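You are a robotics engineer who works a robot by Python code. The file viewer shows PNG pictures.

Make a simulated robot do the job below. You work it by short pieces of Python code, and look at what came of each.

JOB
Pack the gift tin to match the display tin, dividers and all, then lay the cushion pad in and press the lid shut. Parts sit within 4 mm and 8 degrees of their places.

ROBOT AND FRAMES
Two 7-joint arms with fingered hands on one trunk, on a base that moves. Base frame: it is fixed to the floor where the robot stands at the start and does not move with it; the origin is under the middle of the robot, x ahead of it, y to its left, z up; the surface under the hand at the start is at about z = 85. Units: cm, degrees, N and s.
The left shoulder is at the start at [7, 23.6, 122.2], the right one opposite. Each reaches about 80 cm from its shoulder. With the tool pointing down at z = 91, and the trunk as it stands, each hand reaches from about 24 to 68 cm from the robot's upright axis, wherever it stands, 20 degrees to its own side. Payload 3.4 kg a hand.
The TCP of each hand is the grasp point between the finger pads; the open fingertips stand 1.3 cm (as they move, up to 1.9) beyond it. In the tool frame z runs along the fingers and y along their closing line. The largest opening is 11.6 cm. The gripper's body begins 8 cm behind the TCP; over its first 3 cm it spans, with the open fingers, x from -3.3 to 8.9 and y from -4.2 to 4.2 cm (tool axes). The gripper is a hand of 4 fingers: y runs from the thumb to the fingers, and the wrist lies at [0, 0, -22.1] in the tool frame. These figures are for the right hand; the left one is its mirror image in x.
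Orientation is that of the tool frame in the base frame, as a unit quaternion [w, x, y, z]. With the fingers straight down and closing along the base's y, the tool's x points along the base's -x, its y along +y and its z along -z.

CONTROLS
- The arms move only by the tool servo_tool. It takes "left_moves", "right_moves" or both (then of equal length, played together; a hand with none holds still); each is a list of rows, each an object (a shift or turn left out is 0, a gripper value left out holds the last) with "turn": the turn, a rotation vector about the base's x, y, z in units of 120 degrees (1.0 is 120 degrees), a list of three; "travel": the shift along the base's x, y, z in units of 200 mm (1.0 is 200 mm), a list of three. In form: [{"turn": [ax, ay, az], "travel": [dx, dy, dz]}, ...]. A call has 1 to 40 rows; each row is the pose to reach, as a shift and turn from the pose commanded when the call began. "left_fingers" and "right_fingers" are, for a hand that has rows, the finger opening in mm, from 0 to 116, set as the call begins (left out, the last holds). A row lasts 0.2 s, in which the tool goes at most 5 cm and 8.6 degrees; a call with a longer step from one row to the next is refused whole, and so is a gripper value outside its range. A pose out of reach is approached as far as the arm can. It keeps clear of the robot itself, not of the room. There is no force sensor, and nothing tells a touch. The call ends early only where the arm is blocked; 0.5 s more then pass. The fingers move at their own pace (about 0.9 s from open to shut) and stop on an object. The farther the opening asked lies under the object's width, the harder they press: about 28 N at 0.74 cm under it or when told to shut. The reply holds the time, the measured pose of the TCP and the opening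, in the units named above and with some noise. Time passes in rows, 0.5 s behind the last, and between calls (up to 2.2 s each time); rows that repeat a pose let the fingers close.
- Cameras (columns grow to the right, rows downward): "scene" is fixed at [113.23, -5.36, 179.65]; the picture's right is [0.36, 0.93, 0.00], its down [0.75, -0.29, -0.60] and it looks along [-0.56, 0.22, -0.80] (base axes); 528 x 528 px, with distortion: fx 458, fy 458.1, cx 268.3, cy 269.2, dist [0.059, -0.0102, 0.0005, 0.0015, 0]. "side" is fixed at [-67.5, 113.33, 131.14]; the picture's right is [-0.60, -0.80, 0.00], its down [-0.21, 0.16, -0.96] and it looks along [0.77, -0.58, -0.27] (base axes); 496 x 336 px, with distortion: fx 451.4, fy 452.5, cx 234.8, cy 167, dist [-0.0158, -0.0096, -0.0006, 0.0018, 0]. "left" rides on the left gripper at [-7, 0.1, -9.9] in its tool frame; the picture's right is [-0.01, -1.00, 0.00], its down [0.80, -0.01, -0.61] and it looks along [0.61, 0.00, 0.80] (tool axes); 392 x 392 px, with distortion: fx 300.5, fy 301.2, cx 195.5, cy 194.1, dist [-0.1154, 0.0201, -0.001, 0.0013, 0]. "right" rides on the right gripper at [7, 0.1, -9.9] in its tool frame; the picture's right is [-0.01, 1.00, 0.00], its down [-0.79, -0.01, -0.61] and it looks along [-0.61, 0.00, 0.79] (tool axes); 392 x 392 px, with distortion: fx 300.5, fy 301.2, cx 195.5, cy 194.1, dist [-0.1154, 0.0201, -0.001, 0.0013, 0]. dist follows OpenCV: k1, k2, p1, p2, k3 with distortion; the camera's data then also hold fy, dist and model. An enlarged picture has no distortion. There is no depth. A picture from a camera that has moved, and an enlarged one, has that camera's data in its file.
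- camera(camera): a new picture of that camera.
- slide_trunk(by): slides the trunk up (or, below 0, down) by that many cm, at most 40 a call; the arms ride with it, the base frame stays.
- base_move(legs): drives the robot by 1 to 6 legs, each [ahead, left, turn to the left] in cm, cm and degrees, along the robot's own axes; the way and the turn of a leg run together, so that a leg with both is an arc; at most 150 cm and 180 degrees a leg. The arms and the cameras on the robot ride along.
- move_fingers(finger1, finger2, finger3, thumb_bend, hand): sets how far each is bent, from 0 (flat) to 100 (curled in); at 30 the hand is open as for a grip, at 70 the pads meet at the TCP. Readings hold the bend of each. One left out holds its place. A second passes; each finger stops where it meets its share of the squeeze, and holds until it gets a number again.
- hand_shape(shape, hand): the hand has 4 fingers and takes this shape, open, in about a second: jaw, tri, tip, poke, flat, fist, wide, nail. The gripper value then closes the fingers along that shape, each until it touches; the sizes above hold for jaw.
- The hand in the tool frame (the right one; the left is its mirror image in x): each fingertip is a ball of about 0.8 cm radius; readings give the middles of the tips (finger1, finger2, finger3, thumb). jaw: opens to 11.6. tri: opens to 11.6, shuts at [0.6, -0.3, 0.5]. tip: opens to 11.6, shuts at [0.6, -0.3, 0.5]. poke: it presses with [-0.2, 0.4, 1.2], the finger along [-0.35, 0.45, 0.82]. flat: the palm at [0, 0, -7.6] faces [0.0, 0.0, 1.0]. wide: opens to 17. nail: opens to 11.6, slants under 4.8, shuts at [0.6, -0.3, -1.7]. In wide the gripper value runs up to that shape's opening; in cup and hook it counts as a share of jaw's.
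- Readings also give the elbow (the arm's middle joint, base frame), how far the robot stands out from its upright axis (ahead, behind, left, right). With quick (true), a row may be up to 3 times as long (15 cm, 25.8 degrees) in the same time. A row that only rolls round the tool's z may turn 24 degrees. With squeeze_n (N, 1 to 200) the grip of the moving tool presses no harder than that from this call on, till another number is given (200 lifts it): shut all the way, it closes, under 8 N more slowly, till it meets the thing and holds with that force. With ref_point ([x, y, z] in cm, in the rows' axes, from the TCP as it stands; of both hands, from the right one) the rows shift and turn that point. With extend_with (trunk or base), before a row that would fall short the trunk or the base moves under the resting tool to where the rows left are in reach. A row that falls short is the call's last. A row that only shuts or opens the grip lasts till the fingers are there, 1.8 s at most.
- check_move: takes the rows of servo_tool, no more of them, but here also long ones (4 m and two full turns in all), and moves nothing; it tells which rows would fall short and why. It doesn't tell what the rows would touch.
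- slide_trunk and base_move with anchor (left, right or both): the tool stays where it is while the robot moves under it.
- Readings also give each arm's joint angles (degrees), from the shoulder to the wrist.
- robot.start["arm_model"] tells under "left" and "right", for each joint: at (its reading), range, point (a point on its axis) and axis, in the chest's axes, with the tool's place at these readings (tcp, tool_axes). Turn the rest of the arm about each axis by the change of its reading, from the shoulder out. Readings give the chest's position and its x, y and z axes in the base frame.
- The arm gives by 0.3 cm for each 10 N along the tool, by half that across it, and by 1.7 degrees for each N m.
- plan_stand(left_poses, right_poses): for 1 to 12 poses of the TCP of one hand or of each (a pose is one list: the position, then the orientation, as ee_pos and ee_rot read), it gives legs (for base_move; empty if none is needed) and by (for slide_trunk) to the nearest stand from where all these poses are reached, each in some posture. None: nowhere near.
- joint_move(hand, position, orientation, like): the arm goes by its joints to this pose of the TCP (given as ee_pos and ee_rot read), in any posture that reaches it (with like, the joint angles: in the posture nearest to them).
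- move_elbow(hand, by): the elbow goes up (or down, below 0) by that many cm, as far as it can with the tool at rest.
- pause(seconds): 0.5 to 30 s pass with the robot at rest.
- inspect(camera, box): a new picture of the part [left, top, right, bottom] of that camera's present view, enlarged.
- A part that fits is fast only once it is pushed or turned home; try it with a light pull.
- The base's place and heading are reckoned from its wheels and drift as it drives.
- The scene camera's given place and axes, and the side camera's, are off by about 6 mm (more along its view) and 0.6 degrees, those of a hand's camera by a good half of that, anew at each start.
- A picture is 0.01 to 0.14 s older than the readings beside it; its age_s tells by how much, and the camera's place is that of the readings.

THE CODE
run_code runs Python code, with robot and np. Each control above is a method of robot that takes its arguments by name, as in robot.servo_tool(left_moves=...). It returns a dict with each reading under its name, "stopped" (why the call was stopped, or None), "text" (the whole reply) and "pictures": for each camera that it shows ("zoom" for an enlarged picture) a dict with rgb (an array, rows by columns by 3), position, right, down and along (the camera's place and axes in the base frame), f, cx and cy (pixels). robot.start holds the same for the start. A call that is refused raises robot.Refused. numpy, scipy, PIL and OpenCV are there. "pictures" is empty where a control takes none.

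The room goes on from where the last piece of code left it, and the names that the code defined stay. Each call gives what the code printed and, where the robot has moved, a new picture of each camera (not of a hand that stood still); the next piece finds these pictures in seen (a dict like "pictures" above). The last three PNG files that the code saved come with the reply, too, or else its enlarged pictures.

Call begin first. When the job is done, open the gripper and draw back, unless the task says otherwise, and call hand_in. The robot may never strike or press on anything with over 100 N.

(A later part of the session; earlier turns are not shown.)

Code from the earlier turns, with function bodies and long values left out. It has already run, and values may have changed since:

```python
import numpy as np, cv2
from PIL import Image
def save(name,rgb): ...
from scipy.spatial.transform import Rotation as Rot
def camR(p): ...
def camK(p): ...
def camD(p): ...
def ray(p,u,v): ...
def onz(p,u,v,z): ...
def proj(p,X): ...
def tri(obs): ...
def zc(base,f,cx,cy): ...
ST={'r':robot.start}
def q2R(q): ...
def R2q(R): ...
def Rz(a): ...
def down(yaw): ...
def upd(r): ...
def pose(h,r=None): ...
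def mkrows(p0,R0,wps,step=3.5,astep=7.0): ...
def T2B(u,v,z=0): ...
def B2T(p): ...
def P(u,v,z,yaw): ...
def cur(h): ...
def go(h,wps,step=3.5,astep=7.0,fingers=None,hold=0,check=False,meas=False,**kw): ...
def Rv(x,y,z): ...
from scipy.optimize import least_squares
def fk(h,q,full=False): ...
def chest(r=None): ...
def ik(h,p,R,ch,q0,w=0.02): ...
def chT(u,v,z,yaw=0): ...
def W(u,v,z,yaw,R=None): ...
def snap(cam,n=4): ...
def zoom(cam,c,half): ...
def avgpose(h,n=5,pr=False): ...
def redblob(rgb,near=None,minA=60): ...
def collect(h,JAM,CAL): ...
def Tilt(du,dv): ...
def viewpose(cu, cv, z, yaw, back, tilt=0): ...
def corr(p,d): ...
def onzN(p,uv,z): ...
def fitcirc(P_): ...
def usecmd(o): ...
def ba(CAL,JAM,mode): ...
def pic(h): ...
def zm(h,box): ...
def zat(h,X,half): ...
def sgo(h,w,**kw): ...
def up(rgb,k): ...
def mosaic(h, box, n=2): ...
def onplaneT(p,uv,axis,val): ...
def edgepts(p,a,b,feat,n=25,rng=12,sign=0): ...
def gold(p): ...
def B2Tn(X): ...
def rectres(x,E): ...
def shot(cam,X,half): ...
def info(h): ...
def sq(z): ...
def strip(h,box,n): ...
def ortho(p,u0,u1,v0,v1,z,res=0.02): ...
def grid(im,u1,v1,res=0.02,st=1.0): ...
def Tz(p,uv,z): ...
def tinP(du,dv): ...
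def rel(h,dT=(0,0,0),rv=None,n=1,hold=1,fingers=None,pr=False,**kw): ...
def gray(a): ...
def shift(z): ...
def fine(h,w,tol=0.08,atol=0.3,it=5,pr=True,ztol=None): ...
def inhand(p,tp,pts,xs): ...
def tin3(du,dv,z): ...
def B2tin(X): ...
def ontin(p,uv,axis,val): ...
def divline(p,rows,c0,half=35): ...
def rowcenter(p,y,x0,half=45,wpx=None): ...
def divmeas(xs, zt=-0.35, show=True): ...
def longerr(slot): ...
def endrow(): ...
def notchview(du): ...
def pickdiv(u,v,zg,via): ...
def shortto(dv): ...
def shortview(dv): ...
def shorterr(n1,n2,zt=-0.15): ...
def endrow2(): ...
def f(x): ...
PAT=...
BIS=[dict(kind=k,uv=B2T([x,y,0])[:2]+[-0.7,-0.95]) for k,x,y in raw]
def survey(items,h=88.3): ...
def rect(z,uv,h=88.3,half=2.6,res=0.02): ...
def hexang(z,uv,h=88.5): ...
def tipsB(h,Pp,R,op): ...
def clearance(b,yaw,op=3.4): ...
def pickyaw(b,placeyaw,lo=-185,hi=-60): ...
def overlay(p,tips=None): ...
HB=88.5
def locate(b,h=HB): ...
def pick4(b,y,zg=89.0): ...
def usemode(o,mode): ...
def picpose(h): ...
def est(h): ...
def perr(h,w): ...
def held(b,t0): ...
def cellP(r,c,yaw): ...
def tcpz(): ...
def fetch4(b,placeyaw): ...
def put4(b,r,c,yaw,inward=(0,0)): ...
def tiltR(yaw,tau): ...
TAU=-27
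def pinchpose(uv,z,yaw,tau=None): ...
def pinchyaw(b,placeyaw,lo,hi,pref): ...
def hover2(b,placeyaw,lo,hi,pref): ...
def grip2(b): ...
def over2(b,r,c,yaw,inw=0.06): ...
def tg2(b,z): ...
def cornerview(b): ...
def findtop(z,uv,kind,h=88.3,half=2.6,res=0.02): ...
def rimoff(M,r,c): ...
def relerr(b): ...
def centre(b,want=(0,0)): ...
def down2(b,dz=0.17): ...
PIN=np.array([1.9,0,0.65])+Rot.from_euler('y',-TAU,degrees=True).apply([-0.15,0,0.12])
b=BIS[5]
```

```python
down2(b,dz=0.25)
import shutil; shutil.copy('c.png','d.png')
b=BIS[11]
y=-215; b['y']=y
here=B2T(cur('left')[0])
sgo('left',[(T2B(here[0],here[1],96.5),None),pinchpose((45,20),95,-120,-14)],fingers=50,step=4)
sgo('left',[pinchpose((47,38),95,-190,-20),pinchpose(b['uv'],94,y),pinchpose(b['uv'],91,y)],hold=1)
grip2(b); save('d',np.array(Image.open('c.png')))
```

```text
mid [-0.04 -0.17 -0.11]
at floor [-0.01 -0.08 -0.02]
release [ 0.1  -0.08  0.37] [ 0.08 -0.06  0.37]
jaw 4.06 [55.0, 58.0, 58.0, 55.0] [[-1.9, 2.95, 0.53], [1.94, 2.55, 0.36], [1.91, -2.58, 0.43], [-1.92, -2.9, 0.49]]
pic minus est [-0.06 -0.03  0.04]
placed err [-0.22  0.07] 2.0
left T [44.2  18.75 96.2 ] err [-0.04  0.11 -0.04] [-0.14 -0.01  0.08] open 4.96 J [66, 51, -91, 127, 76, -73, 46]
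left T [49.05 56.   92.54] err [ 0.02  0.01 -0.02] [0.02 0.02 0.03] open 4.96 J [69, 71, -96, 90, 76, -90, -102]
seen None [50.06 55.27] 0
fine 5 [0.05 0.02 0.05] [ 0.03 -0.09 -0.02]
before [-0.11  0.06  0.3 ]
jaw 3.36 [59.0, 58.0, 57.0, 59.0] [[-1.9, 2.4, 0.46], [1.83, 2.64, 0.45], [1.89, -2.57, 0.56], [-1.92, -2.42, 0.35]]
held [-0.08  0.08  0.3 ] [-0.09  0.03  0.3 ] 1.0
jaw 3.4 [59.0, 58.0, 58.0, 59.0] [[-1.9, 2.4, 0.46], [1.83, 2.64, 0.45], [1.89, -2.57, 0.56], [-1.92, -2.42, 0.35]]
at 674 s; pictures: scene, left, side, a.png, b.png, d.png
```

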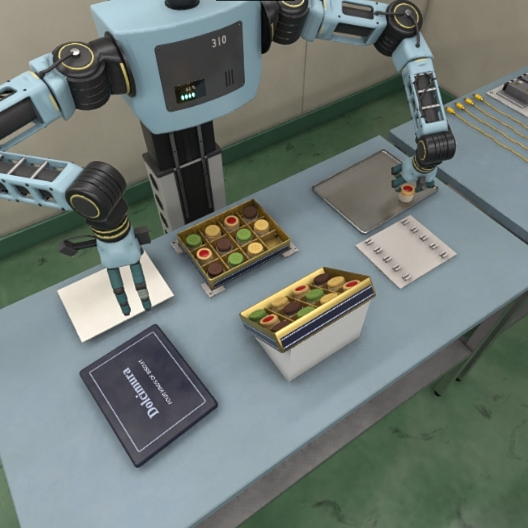

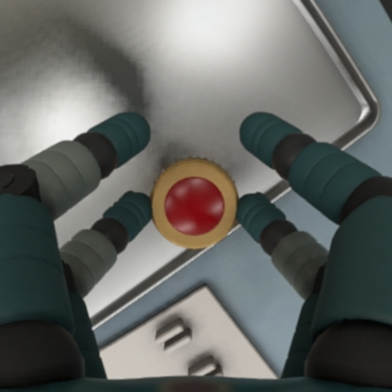

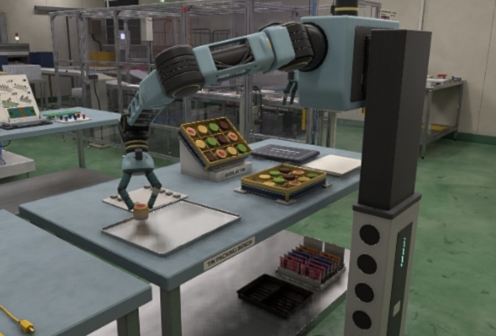

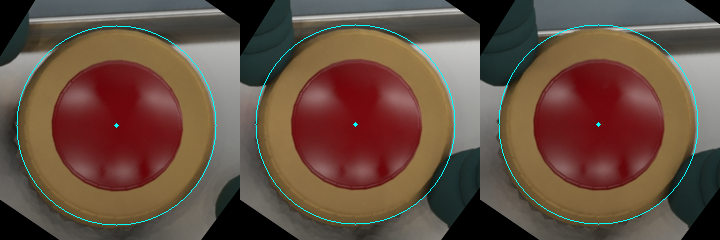

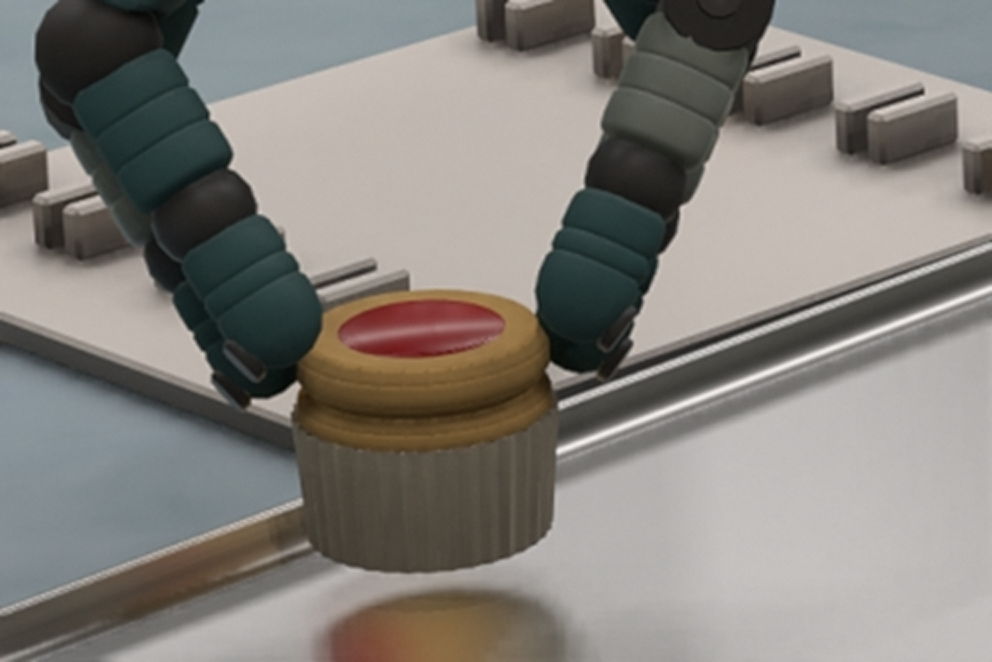

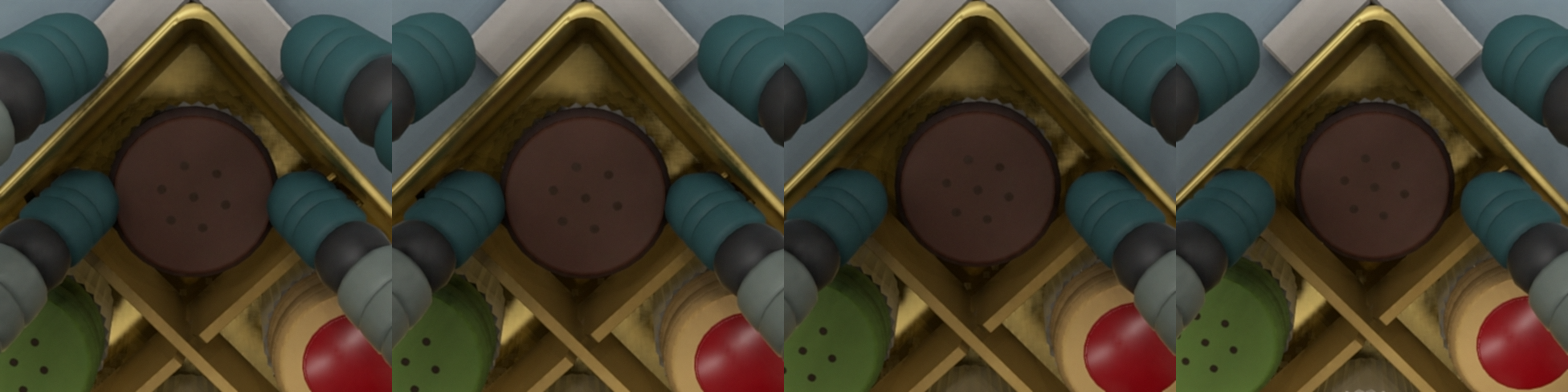

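```python
M=over2(b,1,1.5,-314.35,inw=0.0); print(B2T(ST['r']['left_elbow']))
centre(b,want=np.array([0.0,-0.03]))
R=tiltR(b['py'],TAU); zp=HB-R.apply(b['t']-PIN)[2]+0.15
rel('left',(0,0,-1.1),n=4); print('mid',perr('left',tg2(b,89.3))[0]); fine('left',tg2(b,89.3),tol=0.1,ztol=0.25,it=3,pr=False)
rel('left',(0,0,zp-89.3),n=4); print('at floor',perr('left',tg2(b,zp))[0]); fine('left',tg2(b,zp),tol=0.1,ztol=0.1,it=2,pr=False)
cs=[zm('left',[96,130,296,280])['rgb']]
rel('left',fingers=43,hold=4); info('left'); cs.append(zm('left',[96,130,296,280])['rgb'])
upd(robot.pause(seconds=2)); info('left'); cs.append(zm('left',[96,130,296,280])['rgb'])
save('c',np.hstack(cs)); save('b',up(shot('side',tin3(5.9,8.9,89.5),16)['rgb'],2))
```

```text
left T [44.84 24.82 96.59] err [ 0.04 -0.42  0.03] [-0.15  0.18 -0.02] open 3.37 J [81, 31, -107, 119, 76, -102, -82]
left T [44.8  15.21 95.54] err [-0.08  0.03 -0.02] [ 0.39  0.25 -0.03] open 3.37 J [83, 11, -114, 120, 62, -98, -110]
in hand [0.04 0.08 0.  ] 1.0
fine 3 [ 0.    0.02 -0.06] [-0.18  0.04  0.11]
pic minus est [ 0.01 -0.13 -0.04]
[ 46.48  34.72 123.8 ]
rim offset [0.13 0.05] biscuit from its place [-0.09 -0.12] 1.0
aim shift [0.09 0.11]
fine 1 [-0.01 -0.02  0.01] [-0.13  0.03  0.12]
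rim offset [0.17 0.14] biscuit from its place [-0.04 -0.08] 1.0
mid [0.13 0.1  0.05]
at floor [-0.02  0.18  0.04]
jaw 4.22 [56.0, 58.0, 58.0, 55.0] [[-1.93, 2.87, 0.38], [1.82, 2.6, 0.38], [1.86, -2.64, 0.35], [-1.94, -2.99, 0.42]]
jaw 4.36 [56.0, 55.0, 56.0, 55.0] [[-1.93, 2.87, 0.38], [1.94, 2.94, 0.55], [1.86, -2.97, 0.35], [-1.94, -2.99, 0.42]]
at 694 s; pictures: scene, left, side, a.png, c.png, b.png
```

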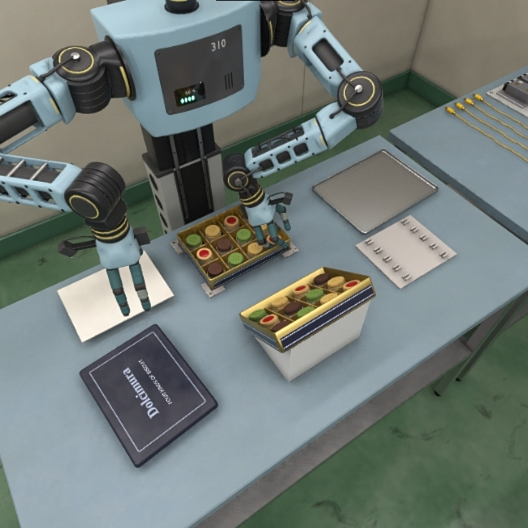

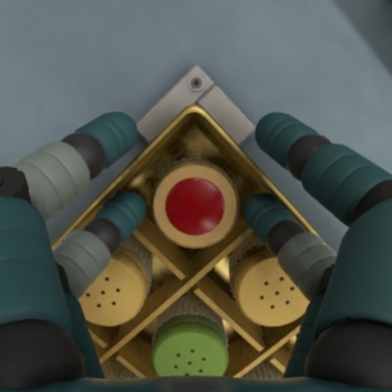

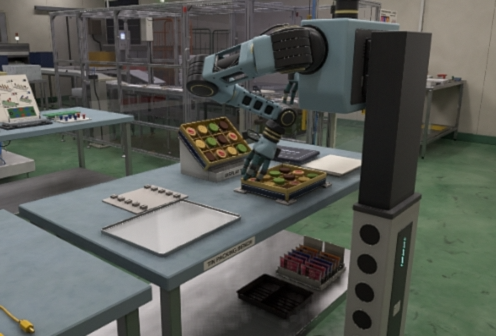

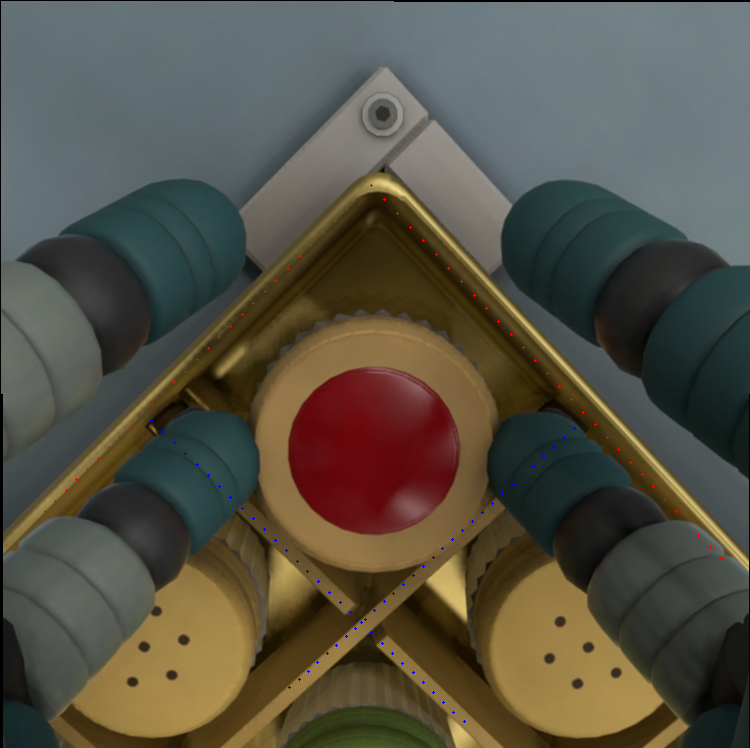

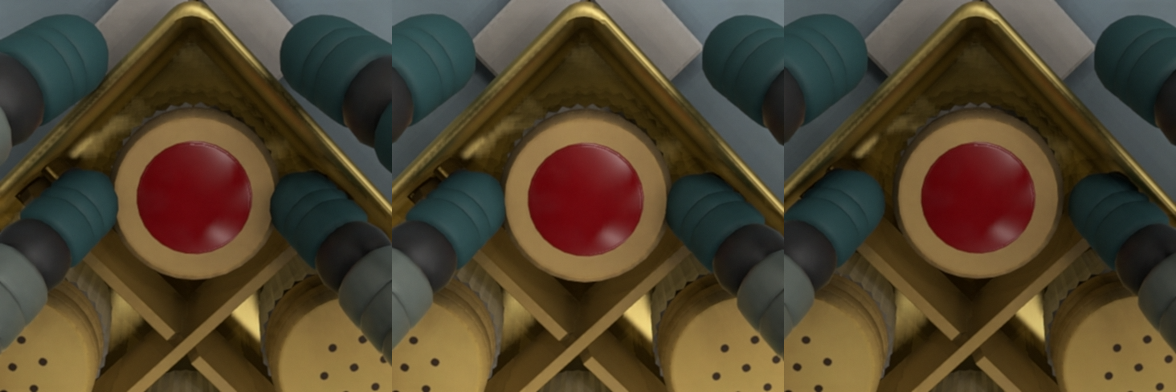

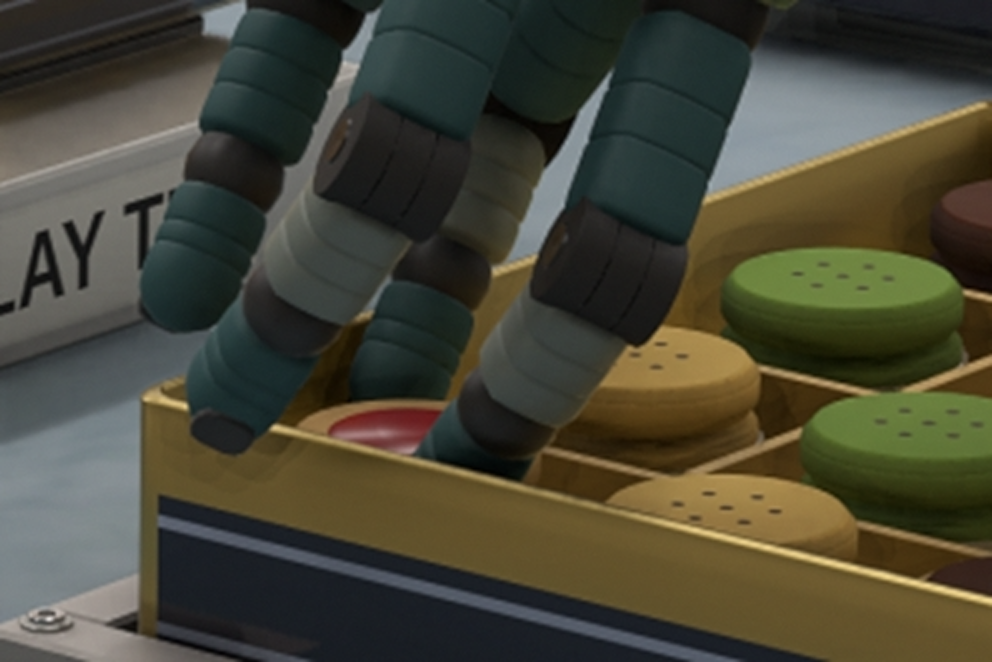

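```python
rel('left',(0,0,1.5),n=4); rel('left',(0,0,5),n=3); b['done']=(1,1.5)
def topview(yaw,z,tau=-30,off=0):
    R=tiltR(yaw,tau); cam=tin3(0,0,z); return (cam-R.apply([-7,0,-9.9]),R)
sgo('left',[(tin3(3,4,100),tiltR(-250,-20))],fingers=116)
w=topview(-179.35,113,-22); print(B2T(w[0]))
sgo('left',[w],hold=3)
TV1=mosaic('left',[30,30,362,290],3); save('a',TV1['rgb'])
```

```text
left T [ 41.08   9.21 100.07] err [-0.02 -0.08  0.07] [0.07 0.07 0.05] open 11.47 J [82, 5, -100, 105, 90, -99, -58]
[ 40.95   5.28 101.2 ]
left T [ 40.92   5.02 101.  ] err [ 0.02 -0.26 -0.2 ] [-0.01  0.05  0.27] open 11.47 J [75, 12, -91, 101, 97, -88, 0]
at 701 s; pictures: scene, left, side, a.png
```

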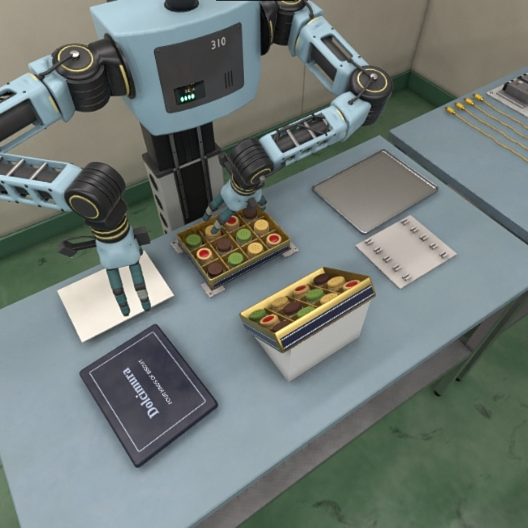

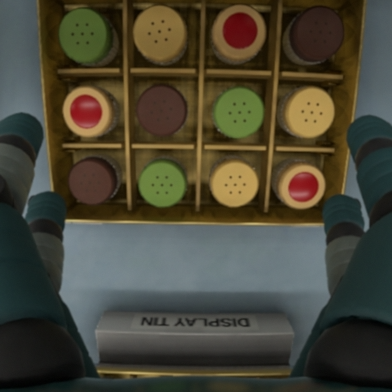

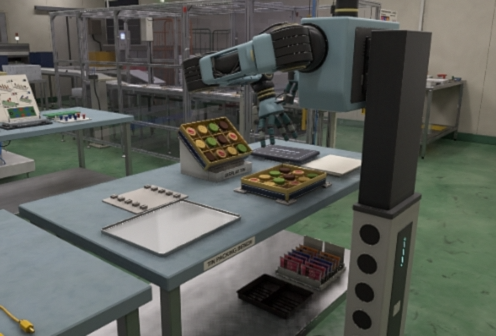

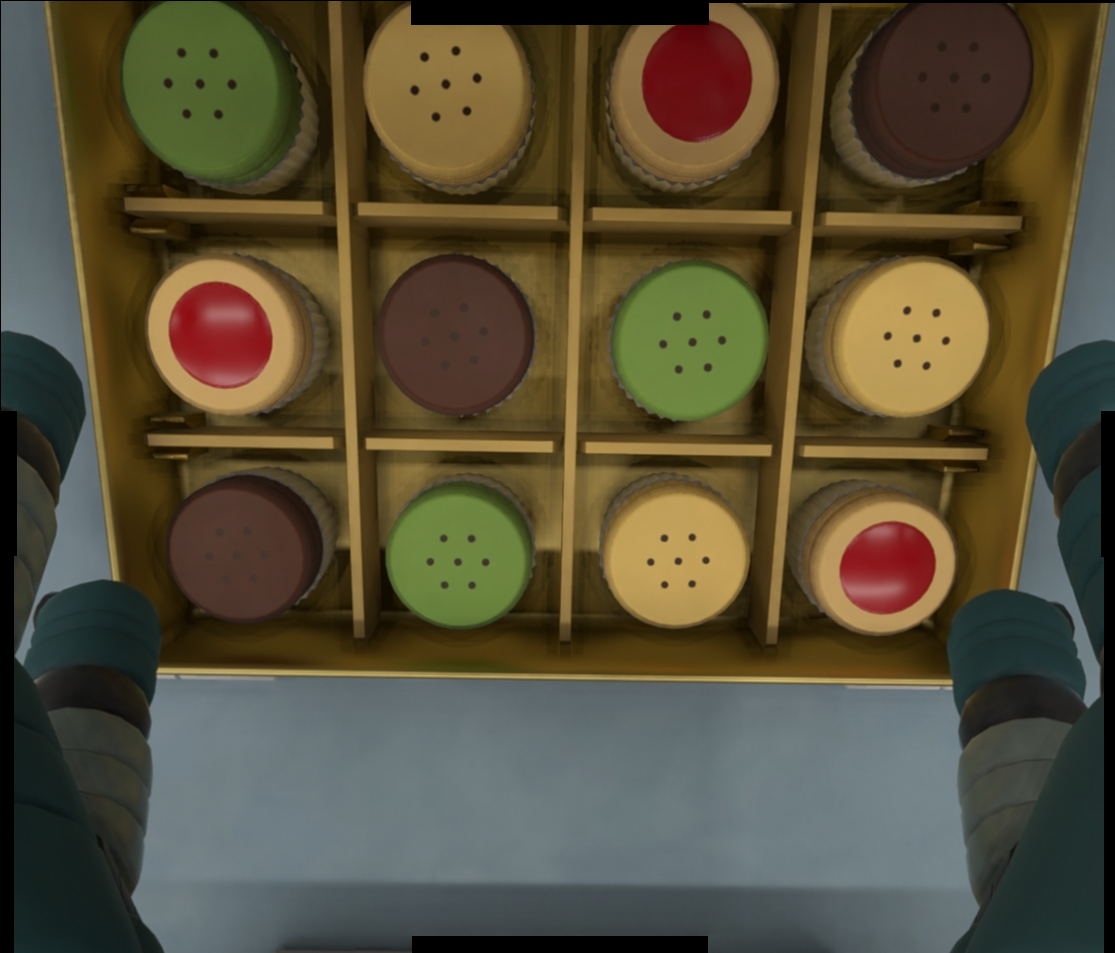

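```python
def tinsurvey(M,zr=89.2,zb=88.5,show=True):
    g=gold(M); E=[]
    for side,a0,a1 in [('u+',(9.1,-8),(9.1,8)),('u-',(-9.1,-10),(-9.1,10)),('v+',(-8,12),(0,12)),('v-',(-8,-12),(0,-12))]:
        a,bb=proj(M,[tin3(*a0,zr),tin3(*a1,zr)]); E.append((M,side,edgepts(M,a,bb,g,n=21,rng=18)))
    s=least_squares(lambda x:rectres(np.r_[x,zr],E),[38.17,5.25,.65,18.2,23.9],loss='soft_l1',f_scale=0.02); x=s.x; print('tin',x,'res',np.std(s.fun).round(3))
    a=np.radians(x[2]); out={}
    for (r,c),k in PAT.items():
        nom=x[:2]+r*5.93*np.array([np.cos(a),np.sin(a)])+c*5.93*np.array([-np.sin(a),np.cos(a)])
        z=zat('left',T2B(*nom,zb),36); uv,sc,im=findtop(z,nom,k,zb); 
        if uv is None: print('miss',r,c); continue
        out[(r,c)]=uv-nom; print((r,c),k,uv-nom,np.linalg.norm(uv-nom).round(2),round(float(sc),2))
    return x,out
R=tiltR(-179.35,-22); sgo('left',[(tin3(-2,0,115)-R.apply([-7,0,-9.9]),R)],hold=3)
TV1=mosaic('left',[30,0,362,260],3); save('a',TV1['rgb'])
x1,o1=tinsurvey(TV1)
```

```text
left T [ 38.89   5.27 103.15] err [-0.06 -0.01 -0.05] [-0.01  0.05  0.27] open 11.47 J [78, 13, -91, 107, 100, -88, 5]
tin [37.92  5.27  0.62 18.3  24.09] res 0.008
(-1, -1.5) green [0.4 0. ] 0.4 1.99
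(-1, -0.5) plain [ 0.3  -0.12] 0.32 1.99
(-1, 0.5) jam [ 0.13 -0.1 ] 0.16 1.0
(-1, 1.5) choc [-0.06  0.06] 0.08 2.0
(0, -1.5) jam [0.21 0.01] 0.21 1.0
(0, -0.5) choc [0.12 0.02] 0.12 1.99
(0, 0.5) green [0.16 0.14] 0.21 1.97
(0, 1.5) plain [-0.04 -0.08] 0.09 1.98
(1, -1.5) choc [ 0.   -0.02] 0.02 1.98
(1, -0.5) green [0.08 0.04] 0.09 1.94
(1, 0.5) plain [-0.04  0.08] 0.09 1.98
miss 1 1.5
at 702 s; pictures: scene, left, side, a.png
```

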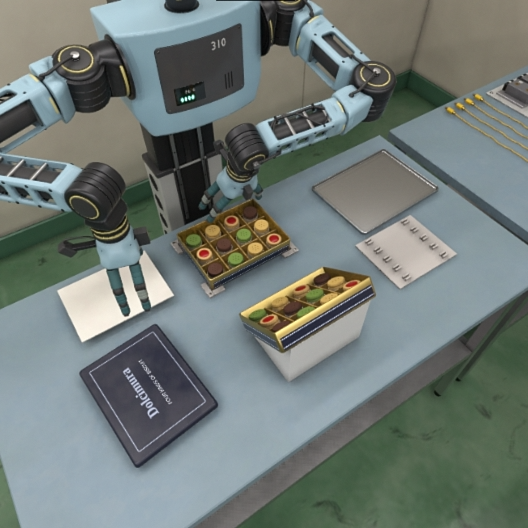

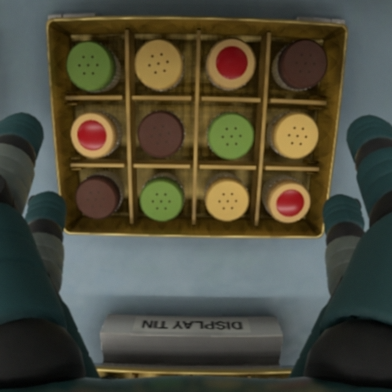

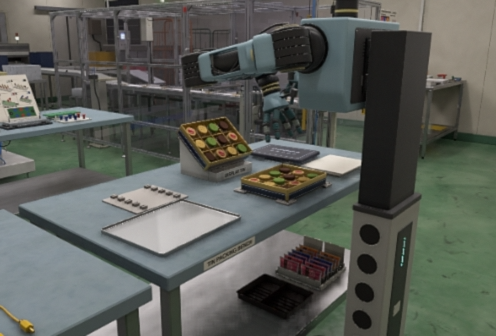

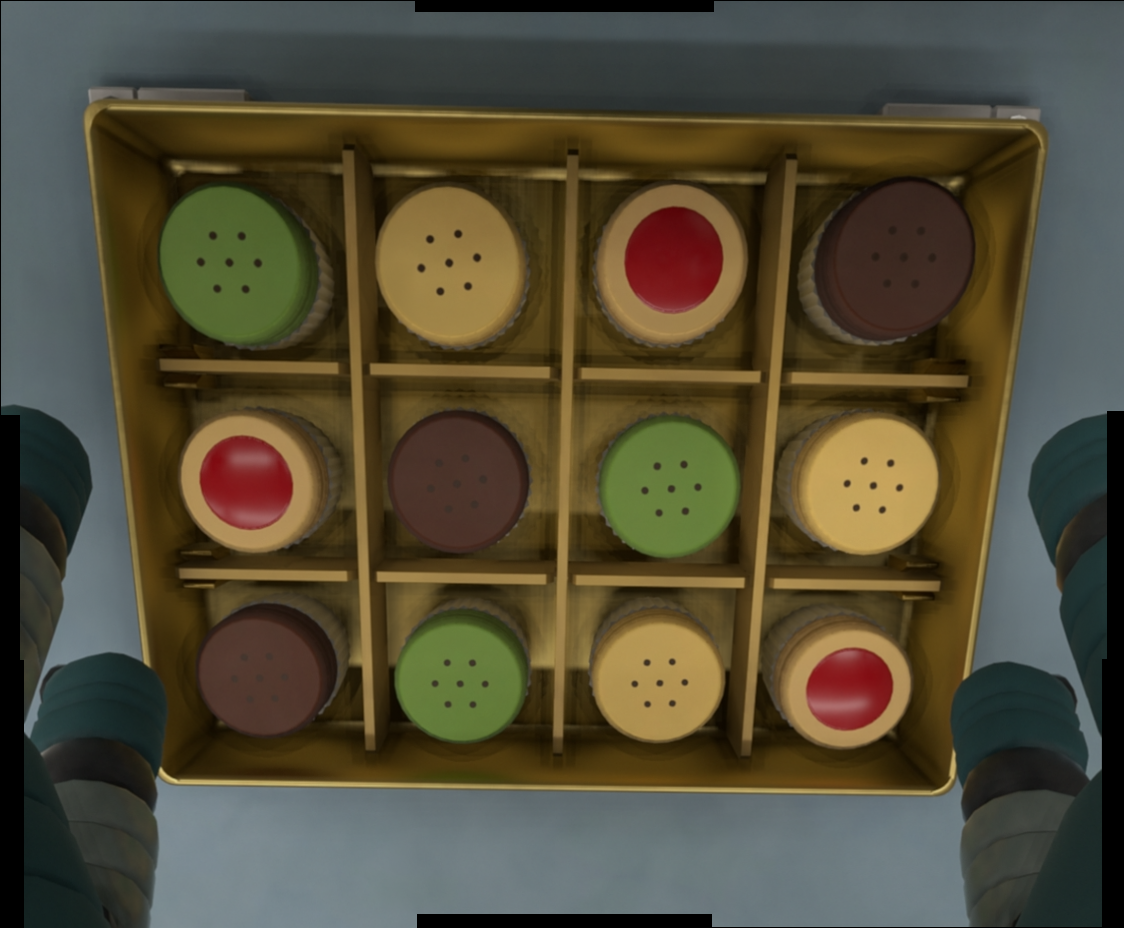

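```python
PIN=np.array([1.9,0,0.7]); YW=-179.35
def nearrow_err(c,kind):
    # biscuit relative to the near rim and (sideways) to the right rim or the short dividers, all in one picture
    M=mosaic('left',[60,60,332,300],2); g=gold(M); dv=c*5.93
    a,bb=proj(M,[tin3(-9.1,dv-0.5,89.2),tin3(-9.1,dv+0.5,89.2)]); pts=edgepts(M,a,bb,g,n=9,rng=25)
    ru=np.median([ontin(M,q,2,89.2)[0] for q in pts])
    nom=np.array(tinP(-5.93,dv)); z=zat('left',T2B(*nom,88.5),56); uv,sc,im=findtop(z,nom,kind,88.5); t=B2tin(T2B(*uv,88.5))
    print('rim',ru.round(2),'biscuit',t[:2],'du err',(t[0]-ru-(9.1-5.93)).round(2),'dv',(t[1]-dv).round(2),round(float(sc),2)); save('a',M['rgb']); return t,ru
c=-1.5
st=np.array(tinP(-5.93+3.2,c*5.93+0.03))
sgo('left',[pinchpose(st,94,YW)],fingers=8,hold=3); rel('left',(0,0,-3.5),n=3); fine('left',pinchpose(st,90.5,YW),tol=0.1,ztol=0.15)
t,ru=nearrow_err(c,'green'); tp,tR=picpose('left'); print('tips',B2tin(tp+tR.apply(PIN)))
```

```text
left T [34.32 -3.87 95.34] err [ 0.2  -0.17 -0.15] [ 0.1   0.02 -0.22] open 1.23 J [67, -7, -97, 86, 95, -82, 3]
fine 1 [-0.08  0.01 -0.09] [ 0.13  0.06 -0.24]
rim -9.48 biscuit [-5.83 -8.86] du err 0.48 dv 0.04 1.08
tips [-2.88 -8.96 90.48]
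at 706 s; pictures: scene, left, side, a.png
```

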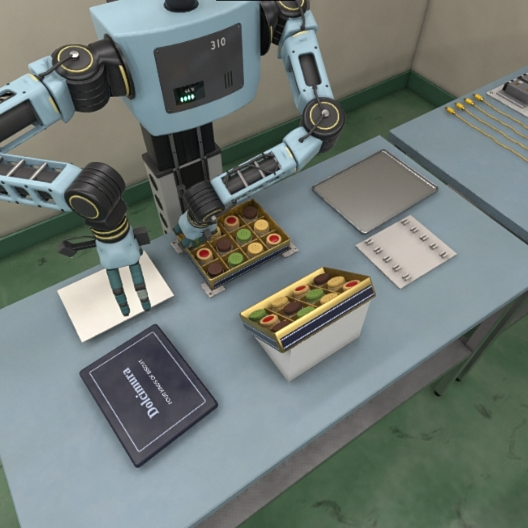

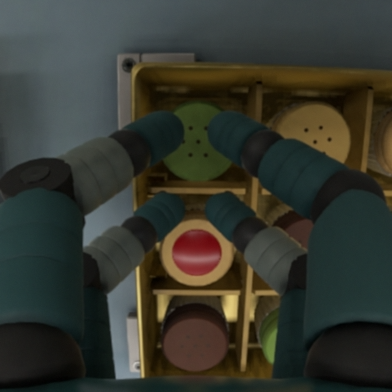

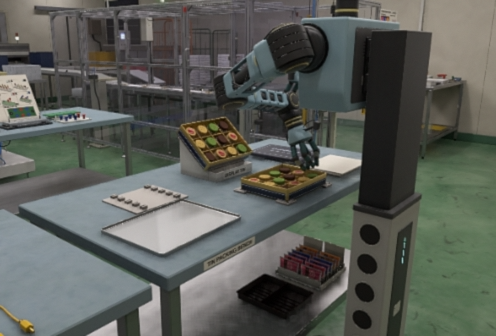

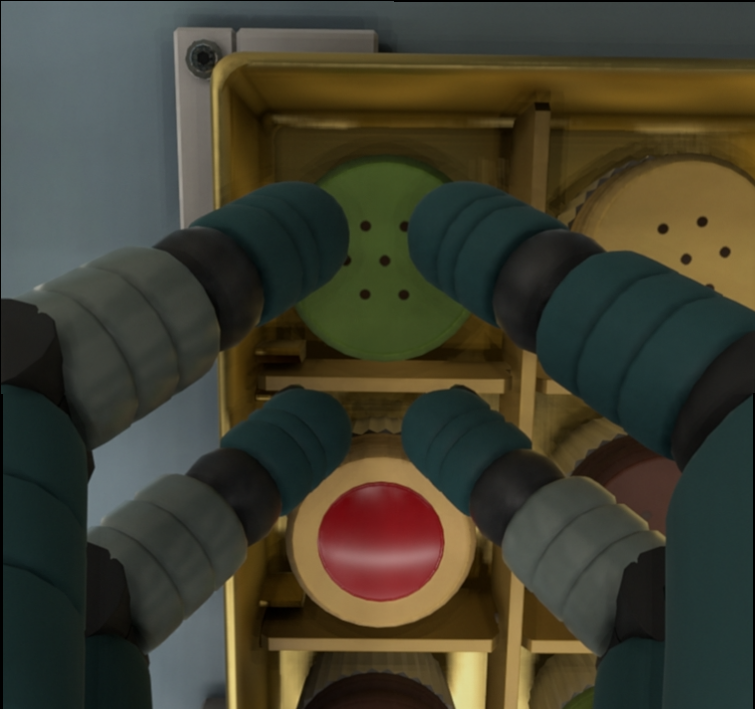

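```python
def tips(): tp,tR=picpose('left'); return B2tin(tp+tR.apply(PIN))
def cen(c,kind):
    z=zat('left',T2B(*tinP(-6.1,c*5.93),88.5),56); im=rect(z,np.array(tinP(-6.1,c*5.93)),88.5,2.0,0.02); g=np.log(im[...,1].astype(np.float32)+5)
    return im
rel('left',(-0.2,0.04,-1.2),n=3); print(tips())
st=np.array(tinP(-3.08,c*5.93+0.03)); fine('left',pinchpose(st,89.3,YW),tol=0.1,ztol=0.15)
rel('left',(0,0,-0.6),n=2); fine('left',pinchpose(st,88.7,YW),tol=0.12,ztol=0.07); print(tips())
ims=[]
def look():
    M=mosaic('left',[110,40,290,260],1); ims.append(M['rgb']); return M
look()
for d in (0.35,0.2):
    rel('left',(-d,0,0),n=3); print(tips()); look()
save('b',up(np.hstack(ims),1.4))
t,ru=nearrow_err(c,'green')
```

```text
[-2.89 -8.91 89.26]
fine 2 [ 0.1   0.01 -0.09] [ 0.02  0.01 -0.2 ]
fine 0 [0.11 0.01 0.02] [ 0.15  0.04 -0.2 ]
[-2.92 -8.83 88.66]
[-3.41 -8.76 88.9 ]
[-3.63 -8.81 88.7 ]
rim -9.41 biscuit [-5.99 -8.79] du err 0.25 dv 0.1 1.97
at 711 s; pictures: scene, left, side, b.png, a.png
```

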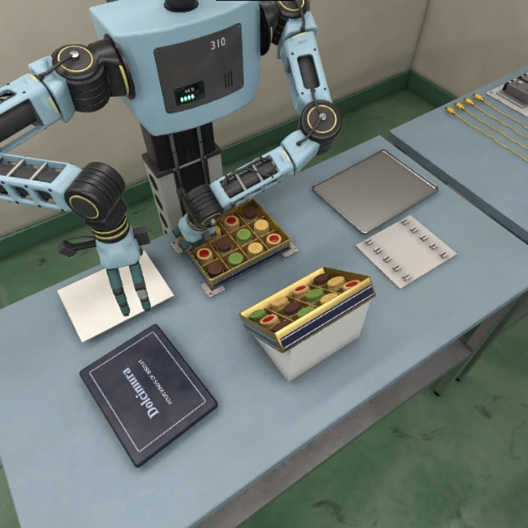

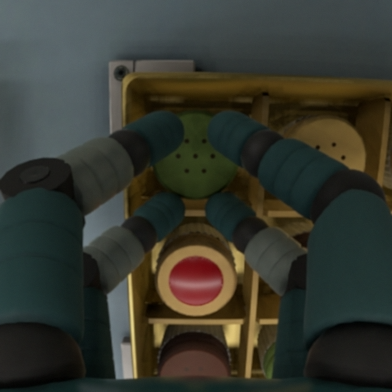

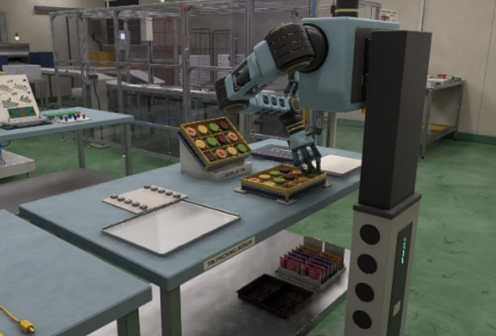

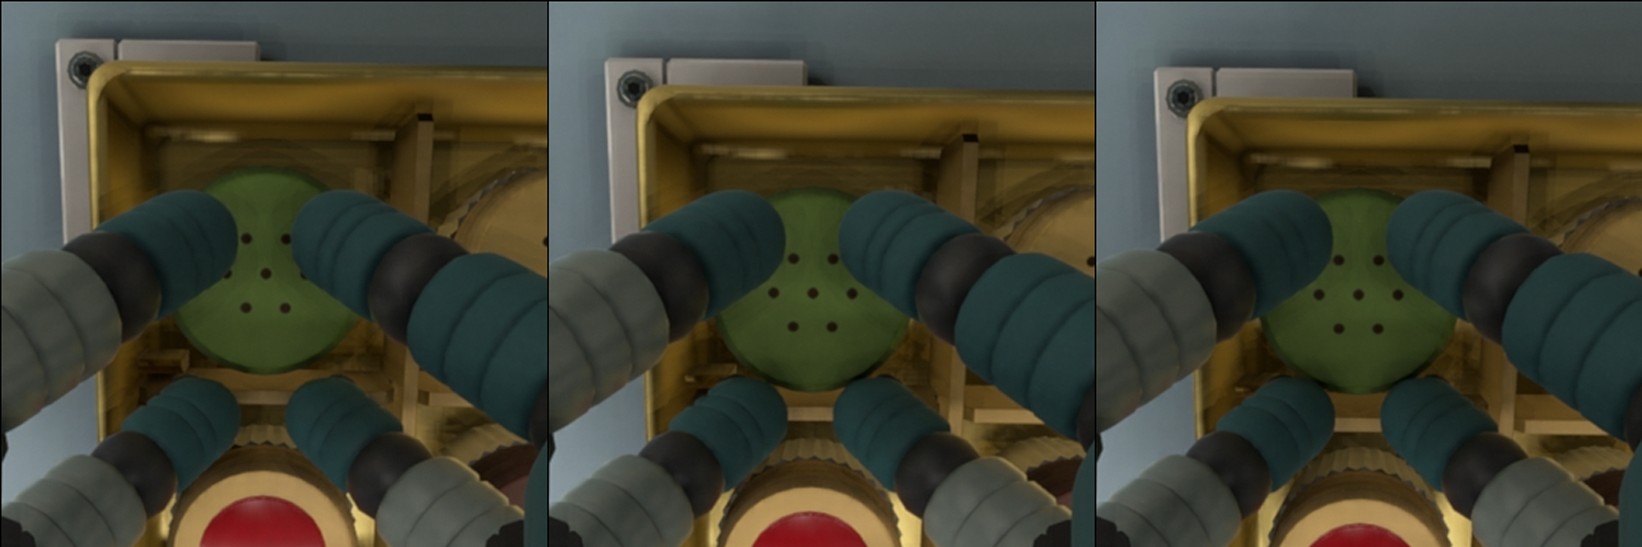

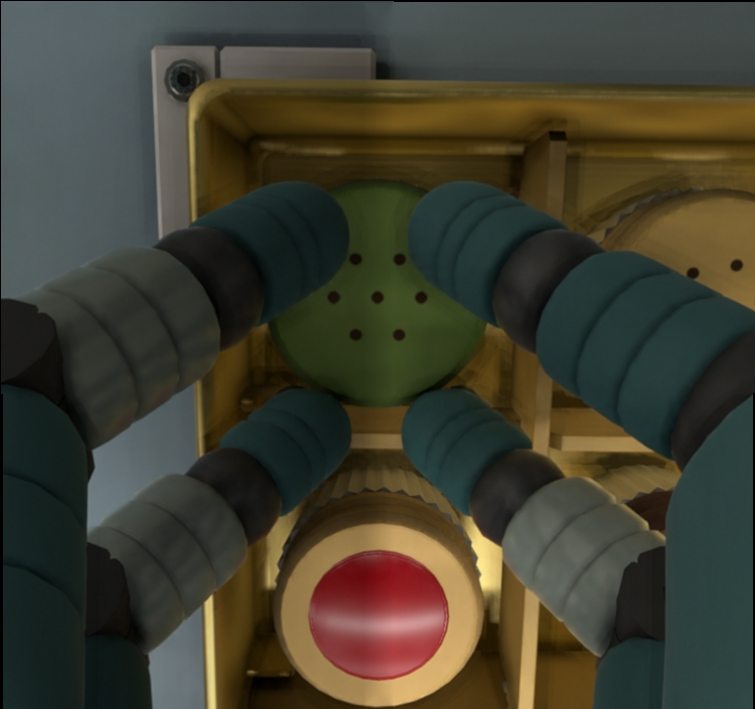

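```python
rel('left',(-0.22,-0.03,0),n=3); print(tips()); t,ru=nearrow_err(c,'green')
rel('left',(0.3,0,0.15),n=2); rel('left',(0,0,1.5),n=2,hold=3); print(tips()); t,ru=nearrow_err(c,'green')
```

```text
[-3.76 -8.96 88.6 ]
rim -9.41 biscuit [-6.15 -8.95] du err 0.09 dv -0.06 1.97
[-3.72 -8.74 90.3 ]
rim -9.5 biscuit [-6.23 -8.87] du err 0.1 dv 0.02 1.97
at 714 s; pictures: scene, left, side, a.png
```

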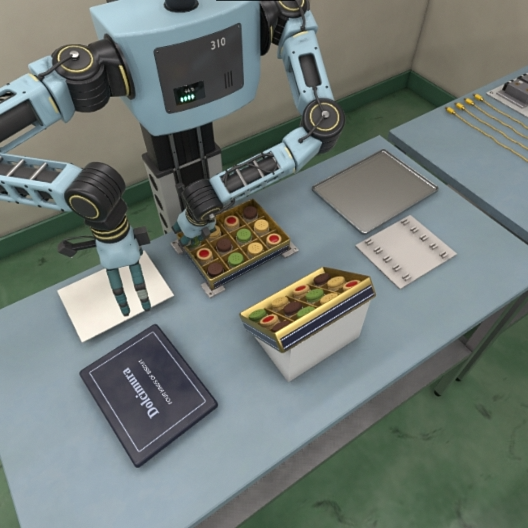

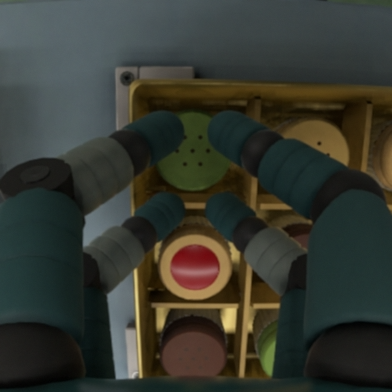

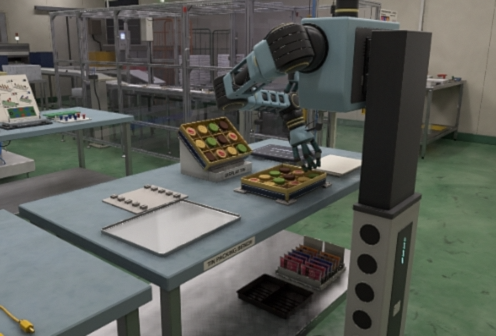

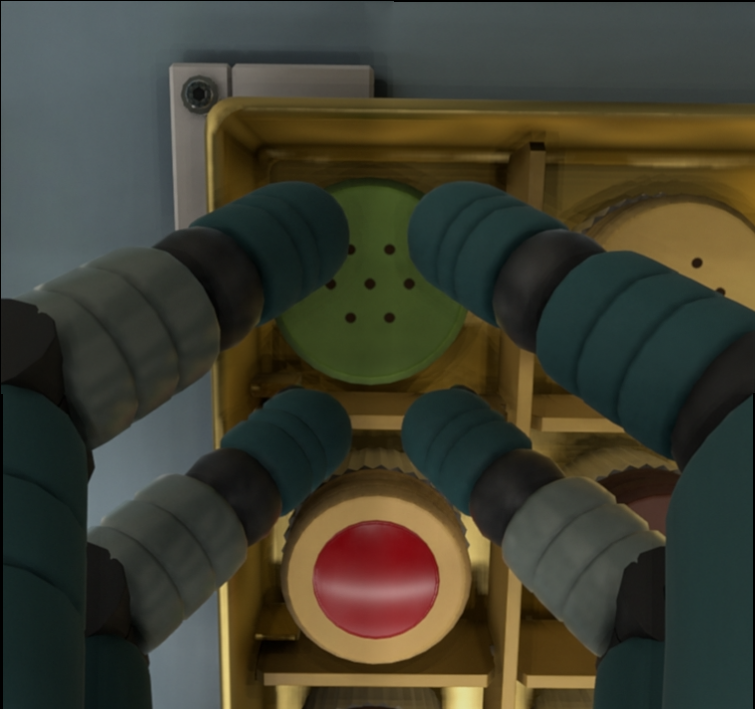

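```python
c=-0.5
st=np.array(tinP(-3.15,c*5.93+0.08))
sgo('left',[pinchpose(st,90.6,YW)],step=2,hold=1); fine('left',pinchpose(st,90.5,YW),tol=0.1,ztol=0.15)
t,ru=nearrow_err(c,'plain'); print(tips())
rel('left',(0,0,-1.2),n=3); fine('left',pinchpose(st,89.3,YW),tol=0.1,ztol=0.15)
rel('left',(0,0,-0.6),n=2); fine('left',pinchpose(st,88.7,YW),tol=0.12,ztol=0.07); print(tips())
for i in range(5):
    t,ru=nearrow_err(c,'plain'); e=t[0]-ru-3.17
    if e<0.13: break
    gap=tips()[0]-t[0]-2.38; rel('left',(-min(0.3,max(gap,0)+(e-0.08)*0.8),0,0),n=3); print(tips())
rel('left',(0.3,0,0.15),n=2); rel('left',(0,0,1.5),n=2,hold=3); t,ru=nearrow_err(c,'plain')
rel('left',(0,0,5),n=2)
R=tiltR(-179.35,-22); sgo('left',[(tin3(-2,0,115)-R.apply([-7,0,-9.9]),R)],fingers=116,hold=3)
TV1=mosaic('left',[30,0,362,260],3); save('a',TV1['rgb'])
x1,o1=tinsurvey(TV1)
```

```text
left T [33.74  2.16 92.1 ] err [ 0.09 -0.14  0.01] [ 0.1   0.02 -0.22] open 0.84 J [66, 5, -102, 97, 92, -78, 2]
fine 3 [-0.01  0.08  0.03] [ 0.18 -0.01 -0.2 ]
rim -9.33 biscuit [-5.85 -2.99] du err 0.31 dv -0.02 1.86
[-3.12 -2.83 90.54]
fine 1 [ 0.02 -0.03  0.04] [ 0.14  0.01 -0.22]
fine 0 [ 0.01 -0.03 -0.04] [ 0.04  0.11 -0.25]
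[-3.15 -2.91 88.73]
rim -9.39 biscuit [-5.89 -2.95] du err 0.33 dv 0.02 1.78
[-3.34 -2.99 88.79]
rim -9.32 biscuit [-5.81 -3.05] du err 0.34 dv -0.08 1.72
[-3.64 -2.85 88.61]
rim -9.33 biscuit [-6.01 -2.86] du err 0.15 dv 0.1 1.93
[-3.88 -2.95 88.58]
rim -9.45 biscuit [-6.29 -2.96] du err -0.01 dv 0.0 1.91
rim -9.36 biscuit [-6.23 -2.78] du err -0.03 dv 0.18 1.68
left T [ 39.07   5.31 103.09] err [ 0.1   0.07 -0.11] [0.06 0.06 0.03] open 11.62 J [78, 13, -91, 107, 100, -88, 4]
tin [38.03  5.44  0.64 18.28 24.07] res 0.046
(-1, -1.5) green [ 0.08 -0.18] 0.2 1.98
(-1, -0.5) plain [-0.06 -0.04] 0.07 1.99
(-1, 0.5) jam [ 0.13 -0.1 ] 0.17 1.0
(-1, 1.5) choc [-0.06  0.04] 0.07 2.0
(0, -1.5) jam [0.22 0.02] 0.22 1.0
(0, -0.5) choc [0.12 0.02] 0.12 1.99
(0, 0.5) green [0.16 0.14] 0.21 1.96
(0, 1.5) plain [-0.04 -0.1 ] 0.11 1.98
(1, -1.5) choc [ 0.   -0.02] 0.02 1.98
(1, -0.5) green [0.08 0.04] 0.09 1.94
(1, 0.5) plain [-0.04  0.08] 0.09 1.98
miss 1 1.5
at 726 s; pictures: scene, left, side, a.png
```

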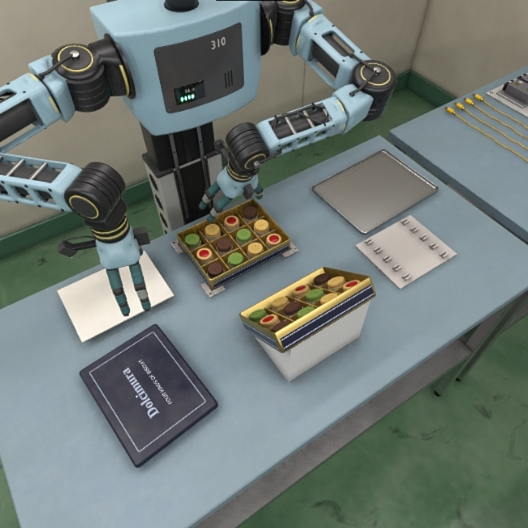

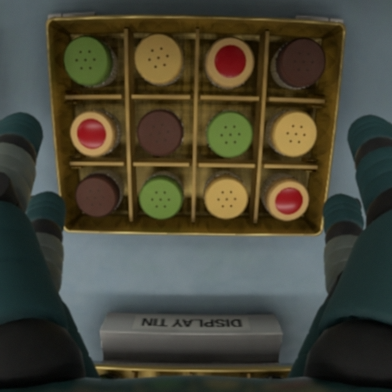

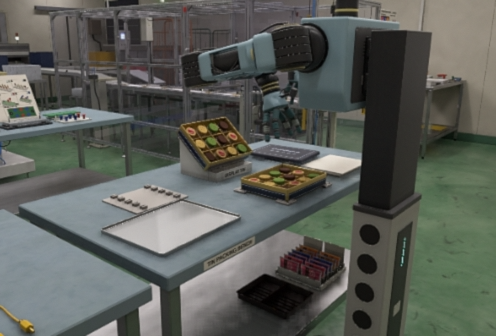

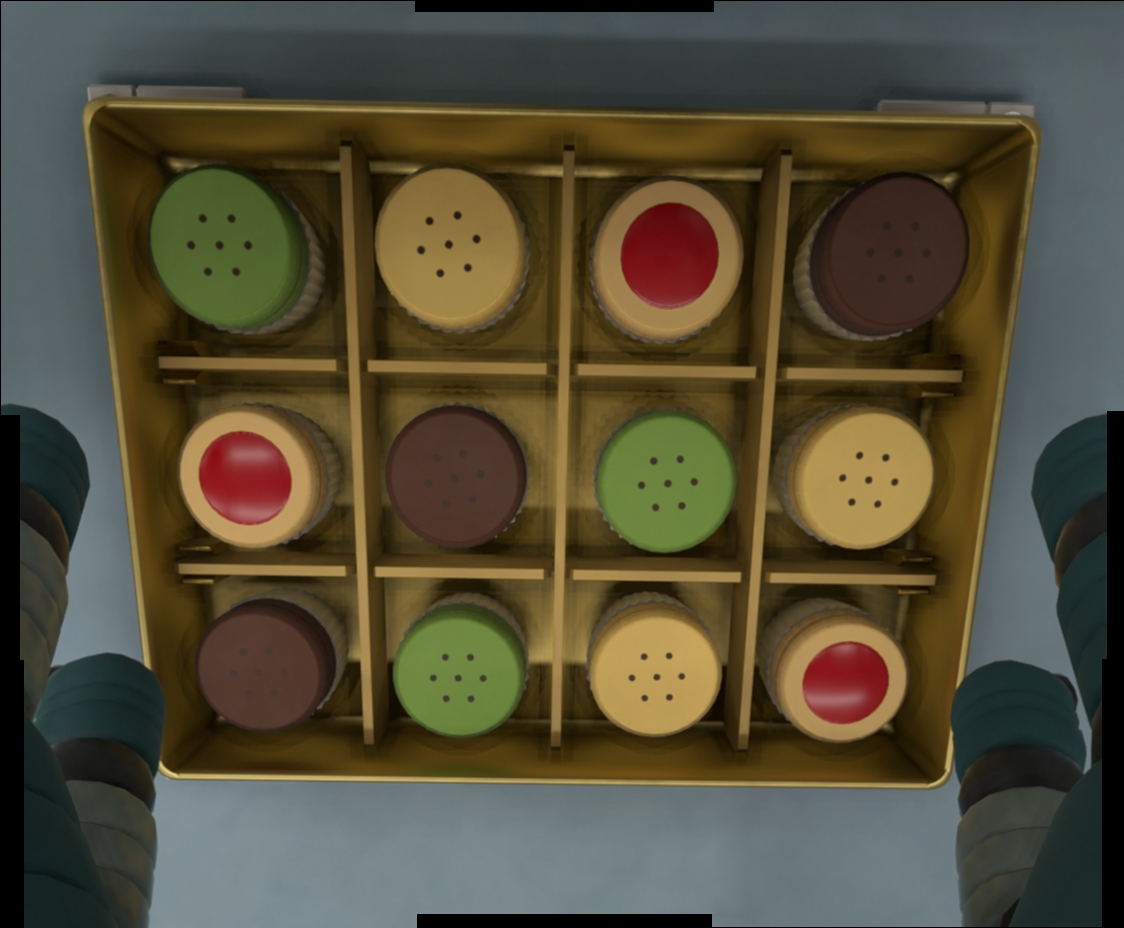

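```python
def reltin(X,x):
    t=B2T(X); a=np.radians(x[2]); d=t[:2]-x[:2]; return np.array([d@[np.cos(a),np.sin(a)],d@[-np.sin(a),np.cos(a)]])
print('jam',reltin(onz(TV1,846,683,88.5),x1)-[5.93,8.895])
for n,uv in [('short ends',(346,148)),('',(368,742)),('',(569,151)),('',(555,746)),('',(786,156)),('',(742,748)),('long ends',(160,362)),('',(961,377)),('',(180,569)),('',(934,580))]: print(n,reltin(onz(TV1,*uv,87.7),x1))
sgo('left',[W(42,20,104,-140),W(40,36,104,-110)])
print(ST['r']['right_joint angles'],B2T(pose('right')[0]))
P1=mosaic('scene',[45,235,235,480],2); save('a',P1['rgb'])
P2=mosaic('side',[245,135,385,190],2); save('b',P2['rgb'])
```

```text
jam [ 0.06 -0.12]
short ends [-8.42 -5.79]
 [ 8.41 -5.9 ]
 [-8.45  0.15]
 [8.46 0.02]
 [-8.44  5.95]
 [8.43 5.96]
long ends [ -2.92 -11.29]
 [-2.9 11.4]
 [  2.98 -11.3 ]
 [ 2.95 11.37]
left hand would fall short: row 9, 10, 11, 12 (row 9: joint 4 at its end (1 is at the shoulder); short by 1.2 cm and 2.0 degrees; the last pose is in reach with the trunk moved by 10.0 cm; with extend_with the robot looks for a place from which the rows are in reach)
left fingertips at the last pose, as now bent (base frame): [[37.7, 41.0, 103.5], [38.2, 44.7, 103.5], [25.1, 46.5, 103.5], [24.6, 42.7, 103.5]]
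Traceback (most recent call last):
  File "code95", line 6, in <module>
    sgo('left',[W(42,20,104,-140),W(40,36,104,-110)])
    ~~~^^^^^^^^^^^^^^^^^^^^^^^^^^^^^^^^^^^^^^^^^^^^^^
  File "code19", line 13, in sgo
    if 'fall short' in r['text']: print(r['text']); raise RuntimeError('short')
                                                    ^^^^^^^^^^^^^^^^^^^^^^^^^^^
RuntimeError: short
at 726 s; pictures: scene, side
```

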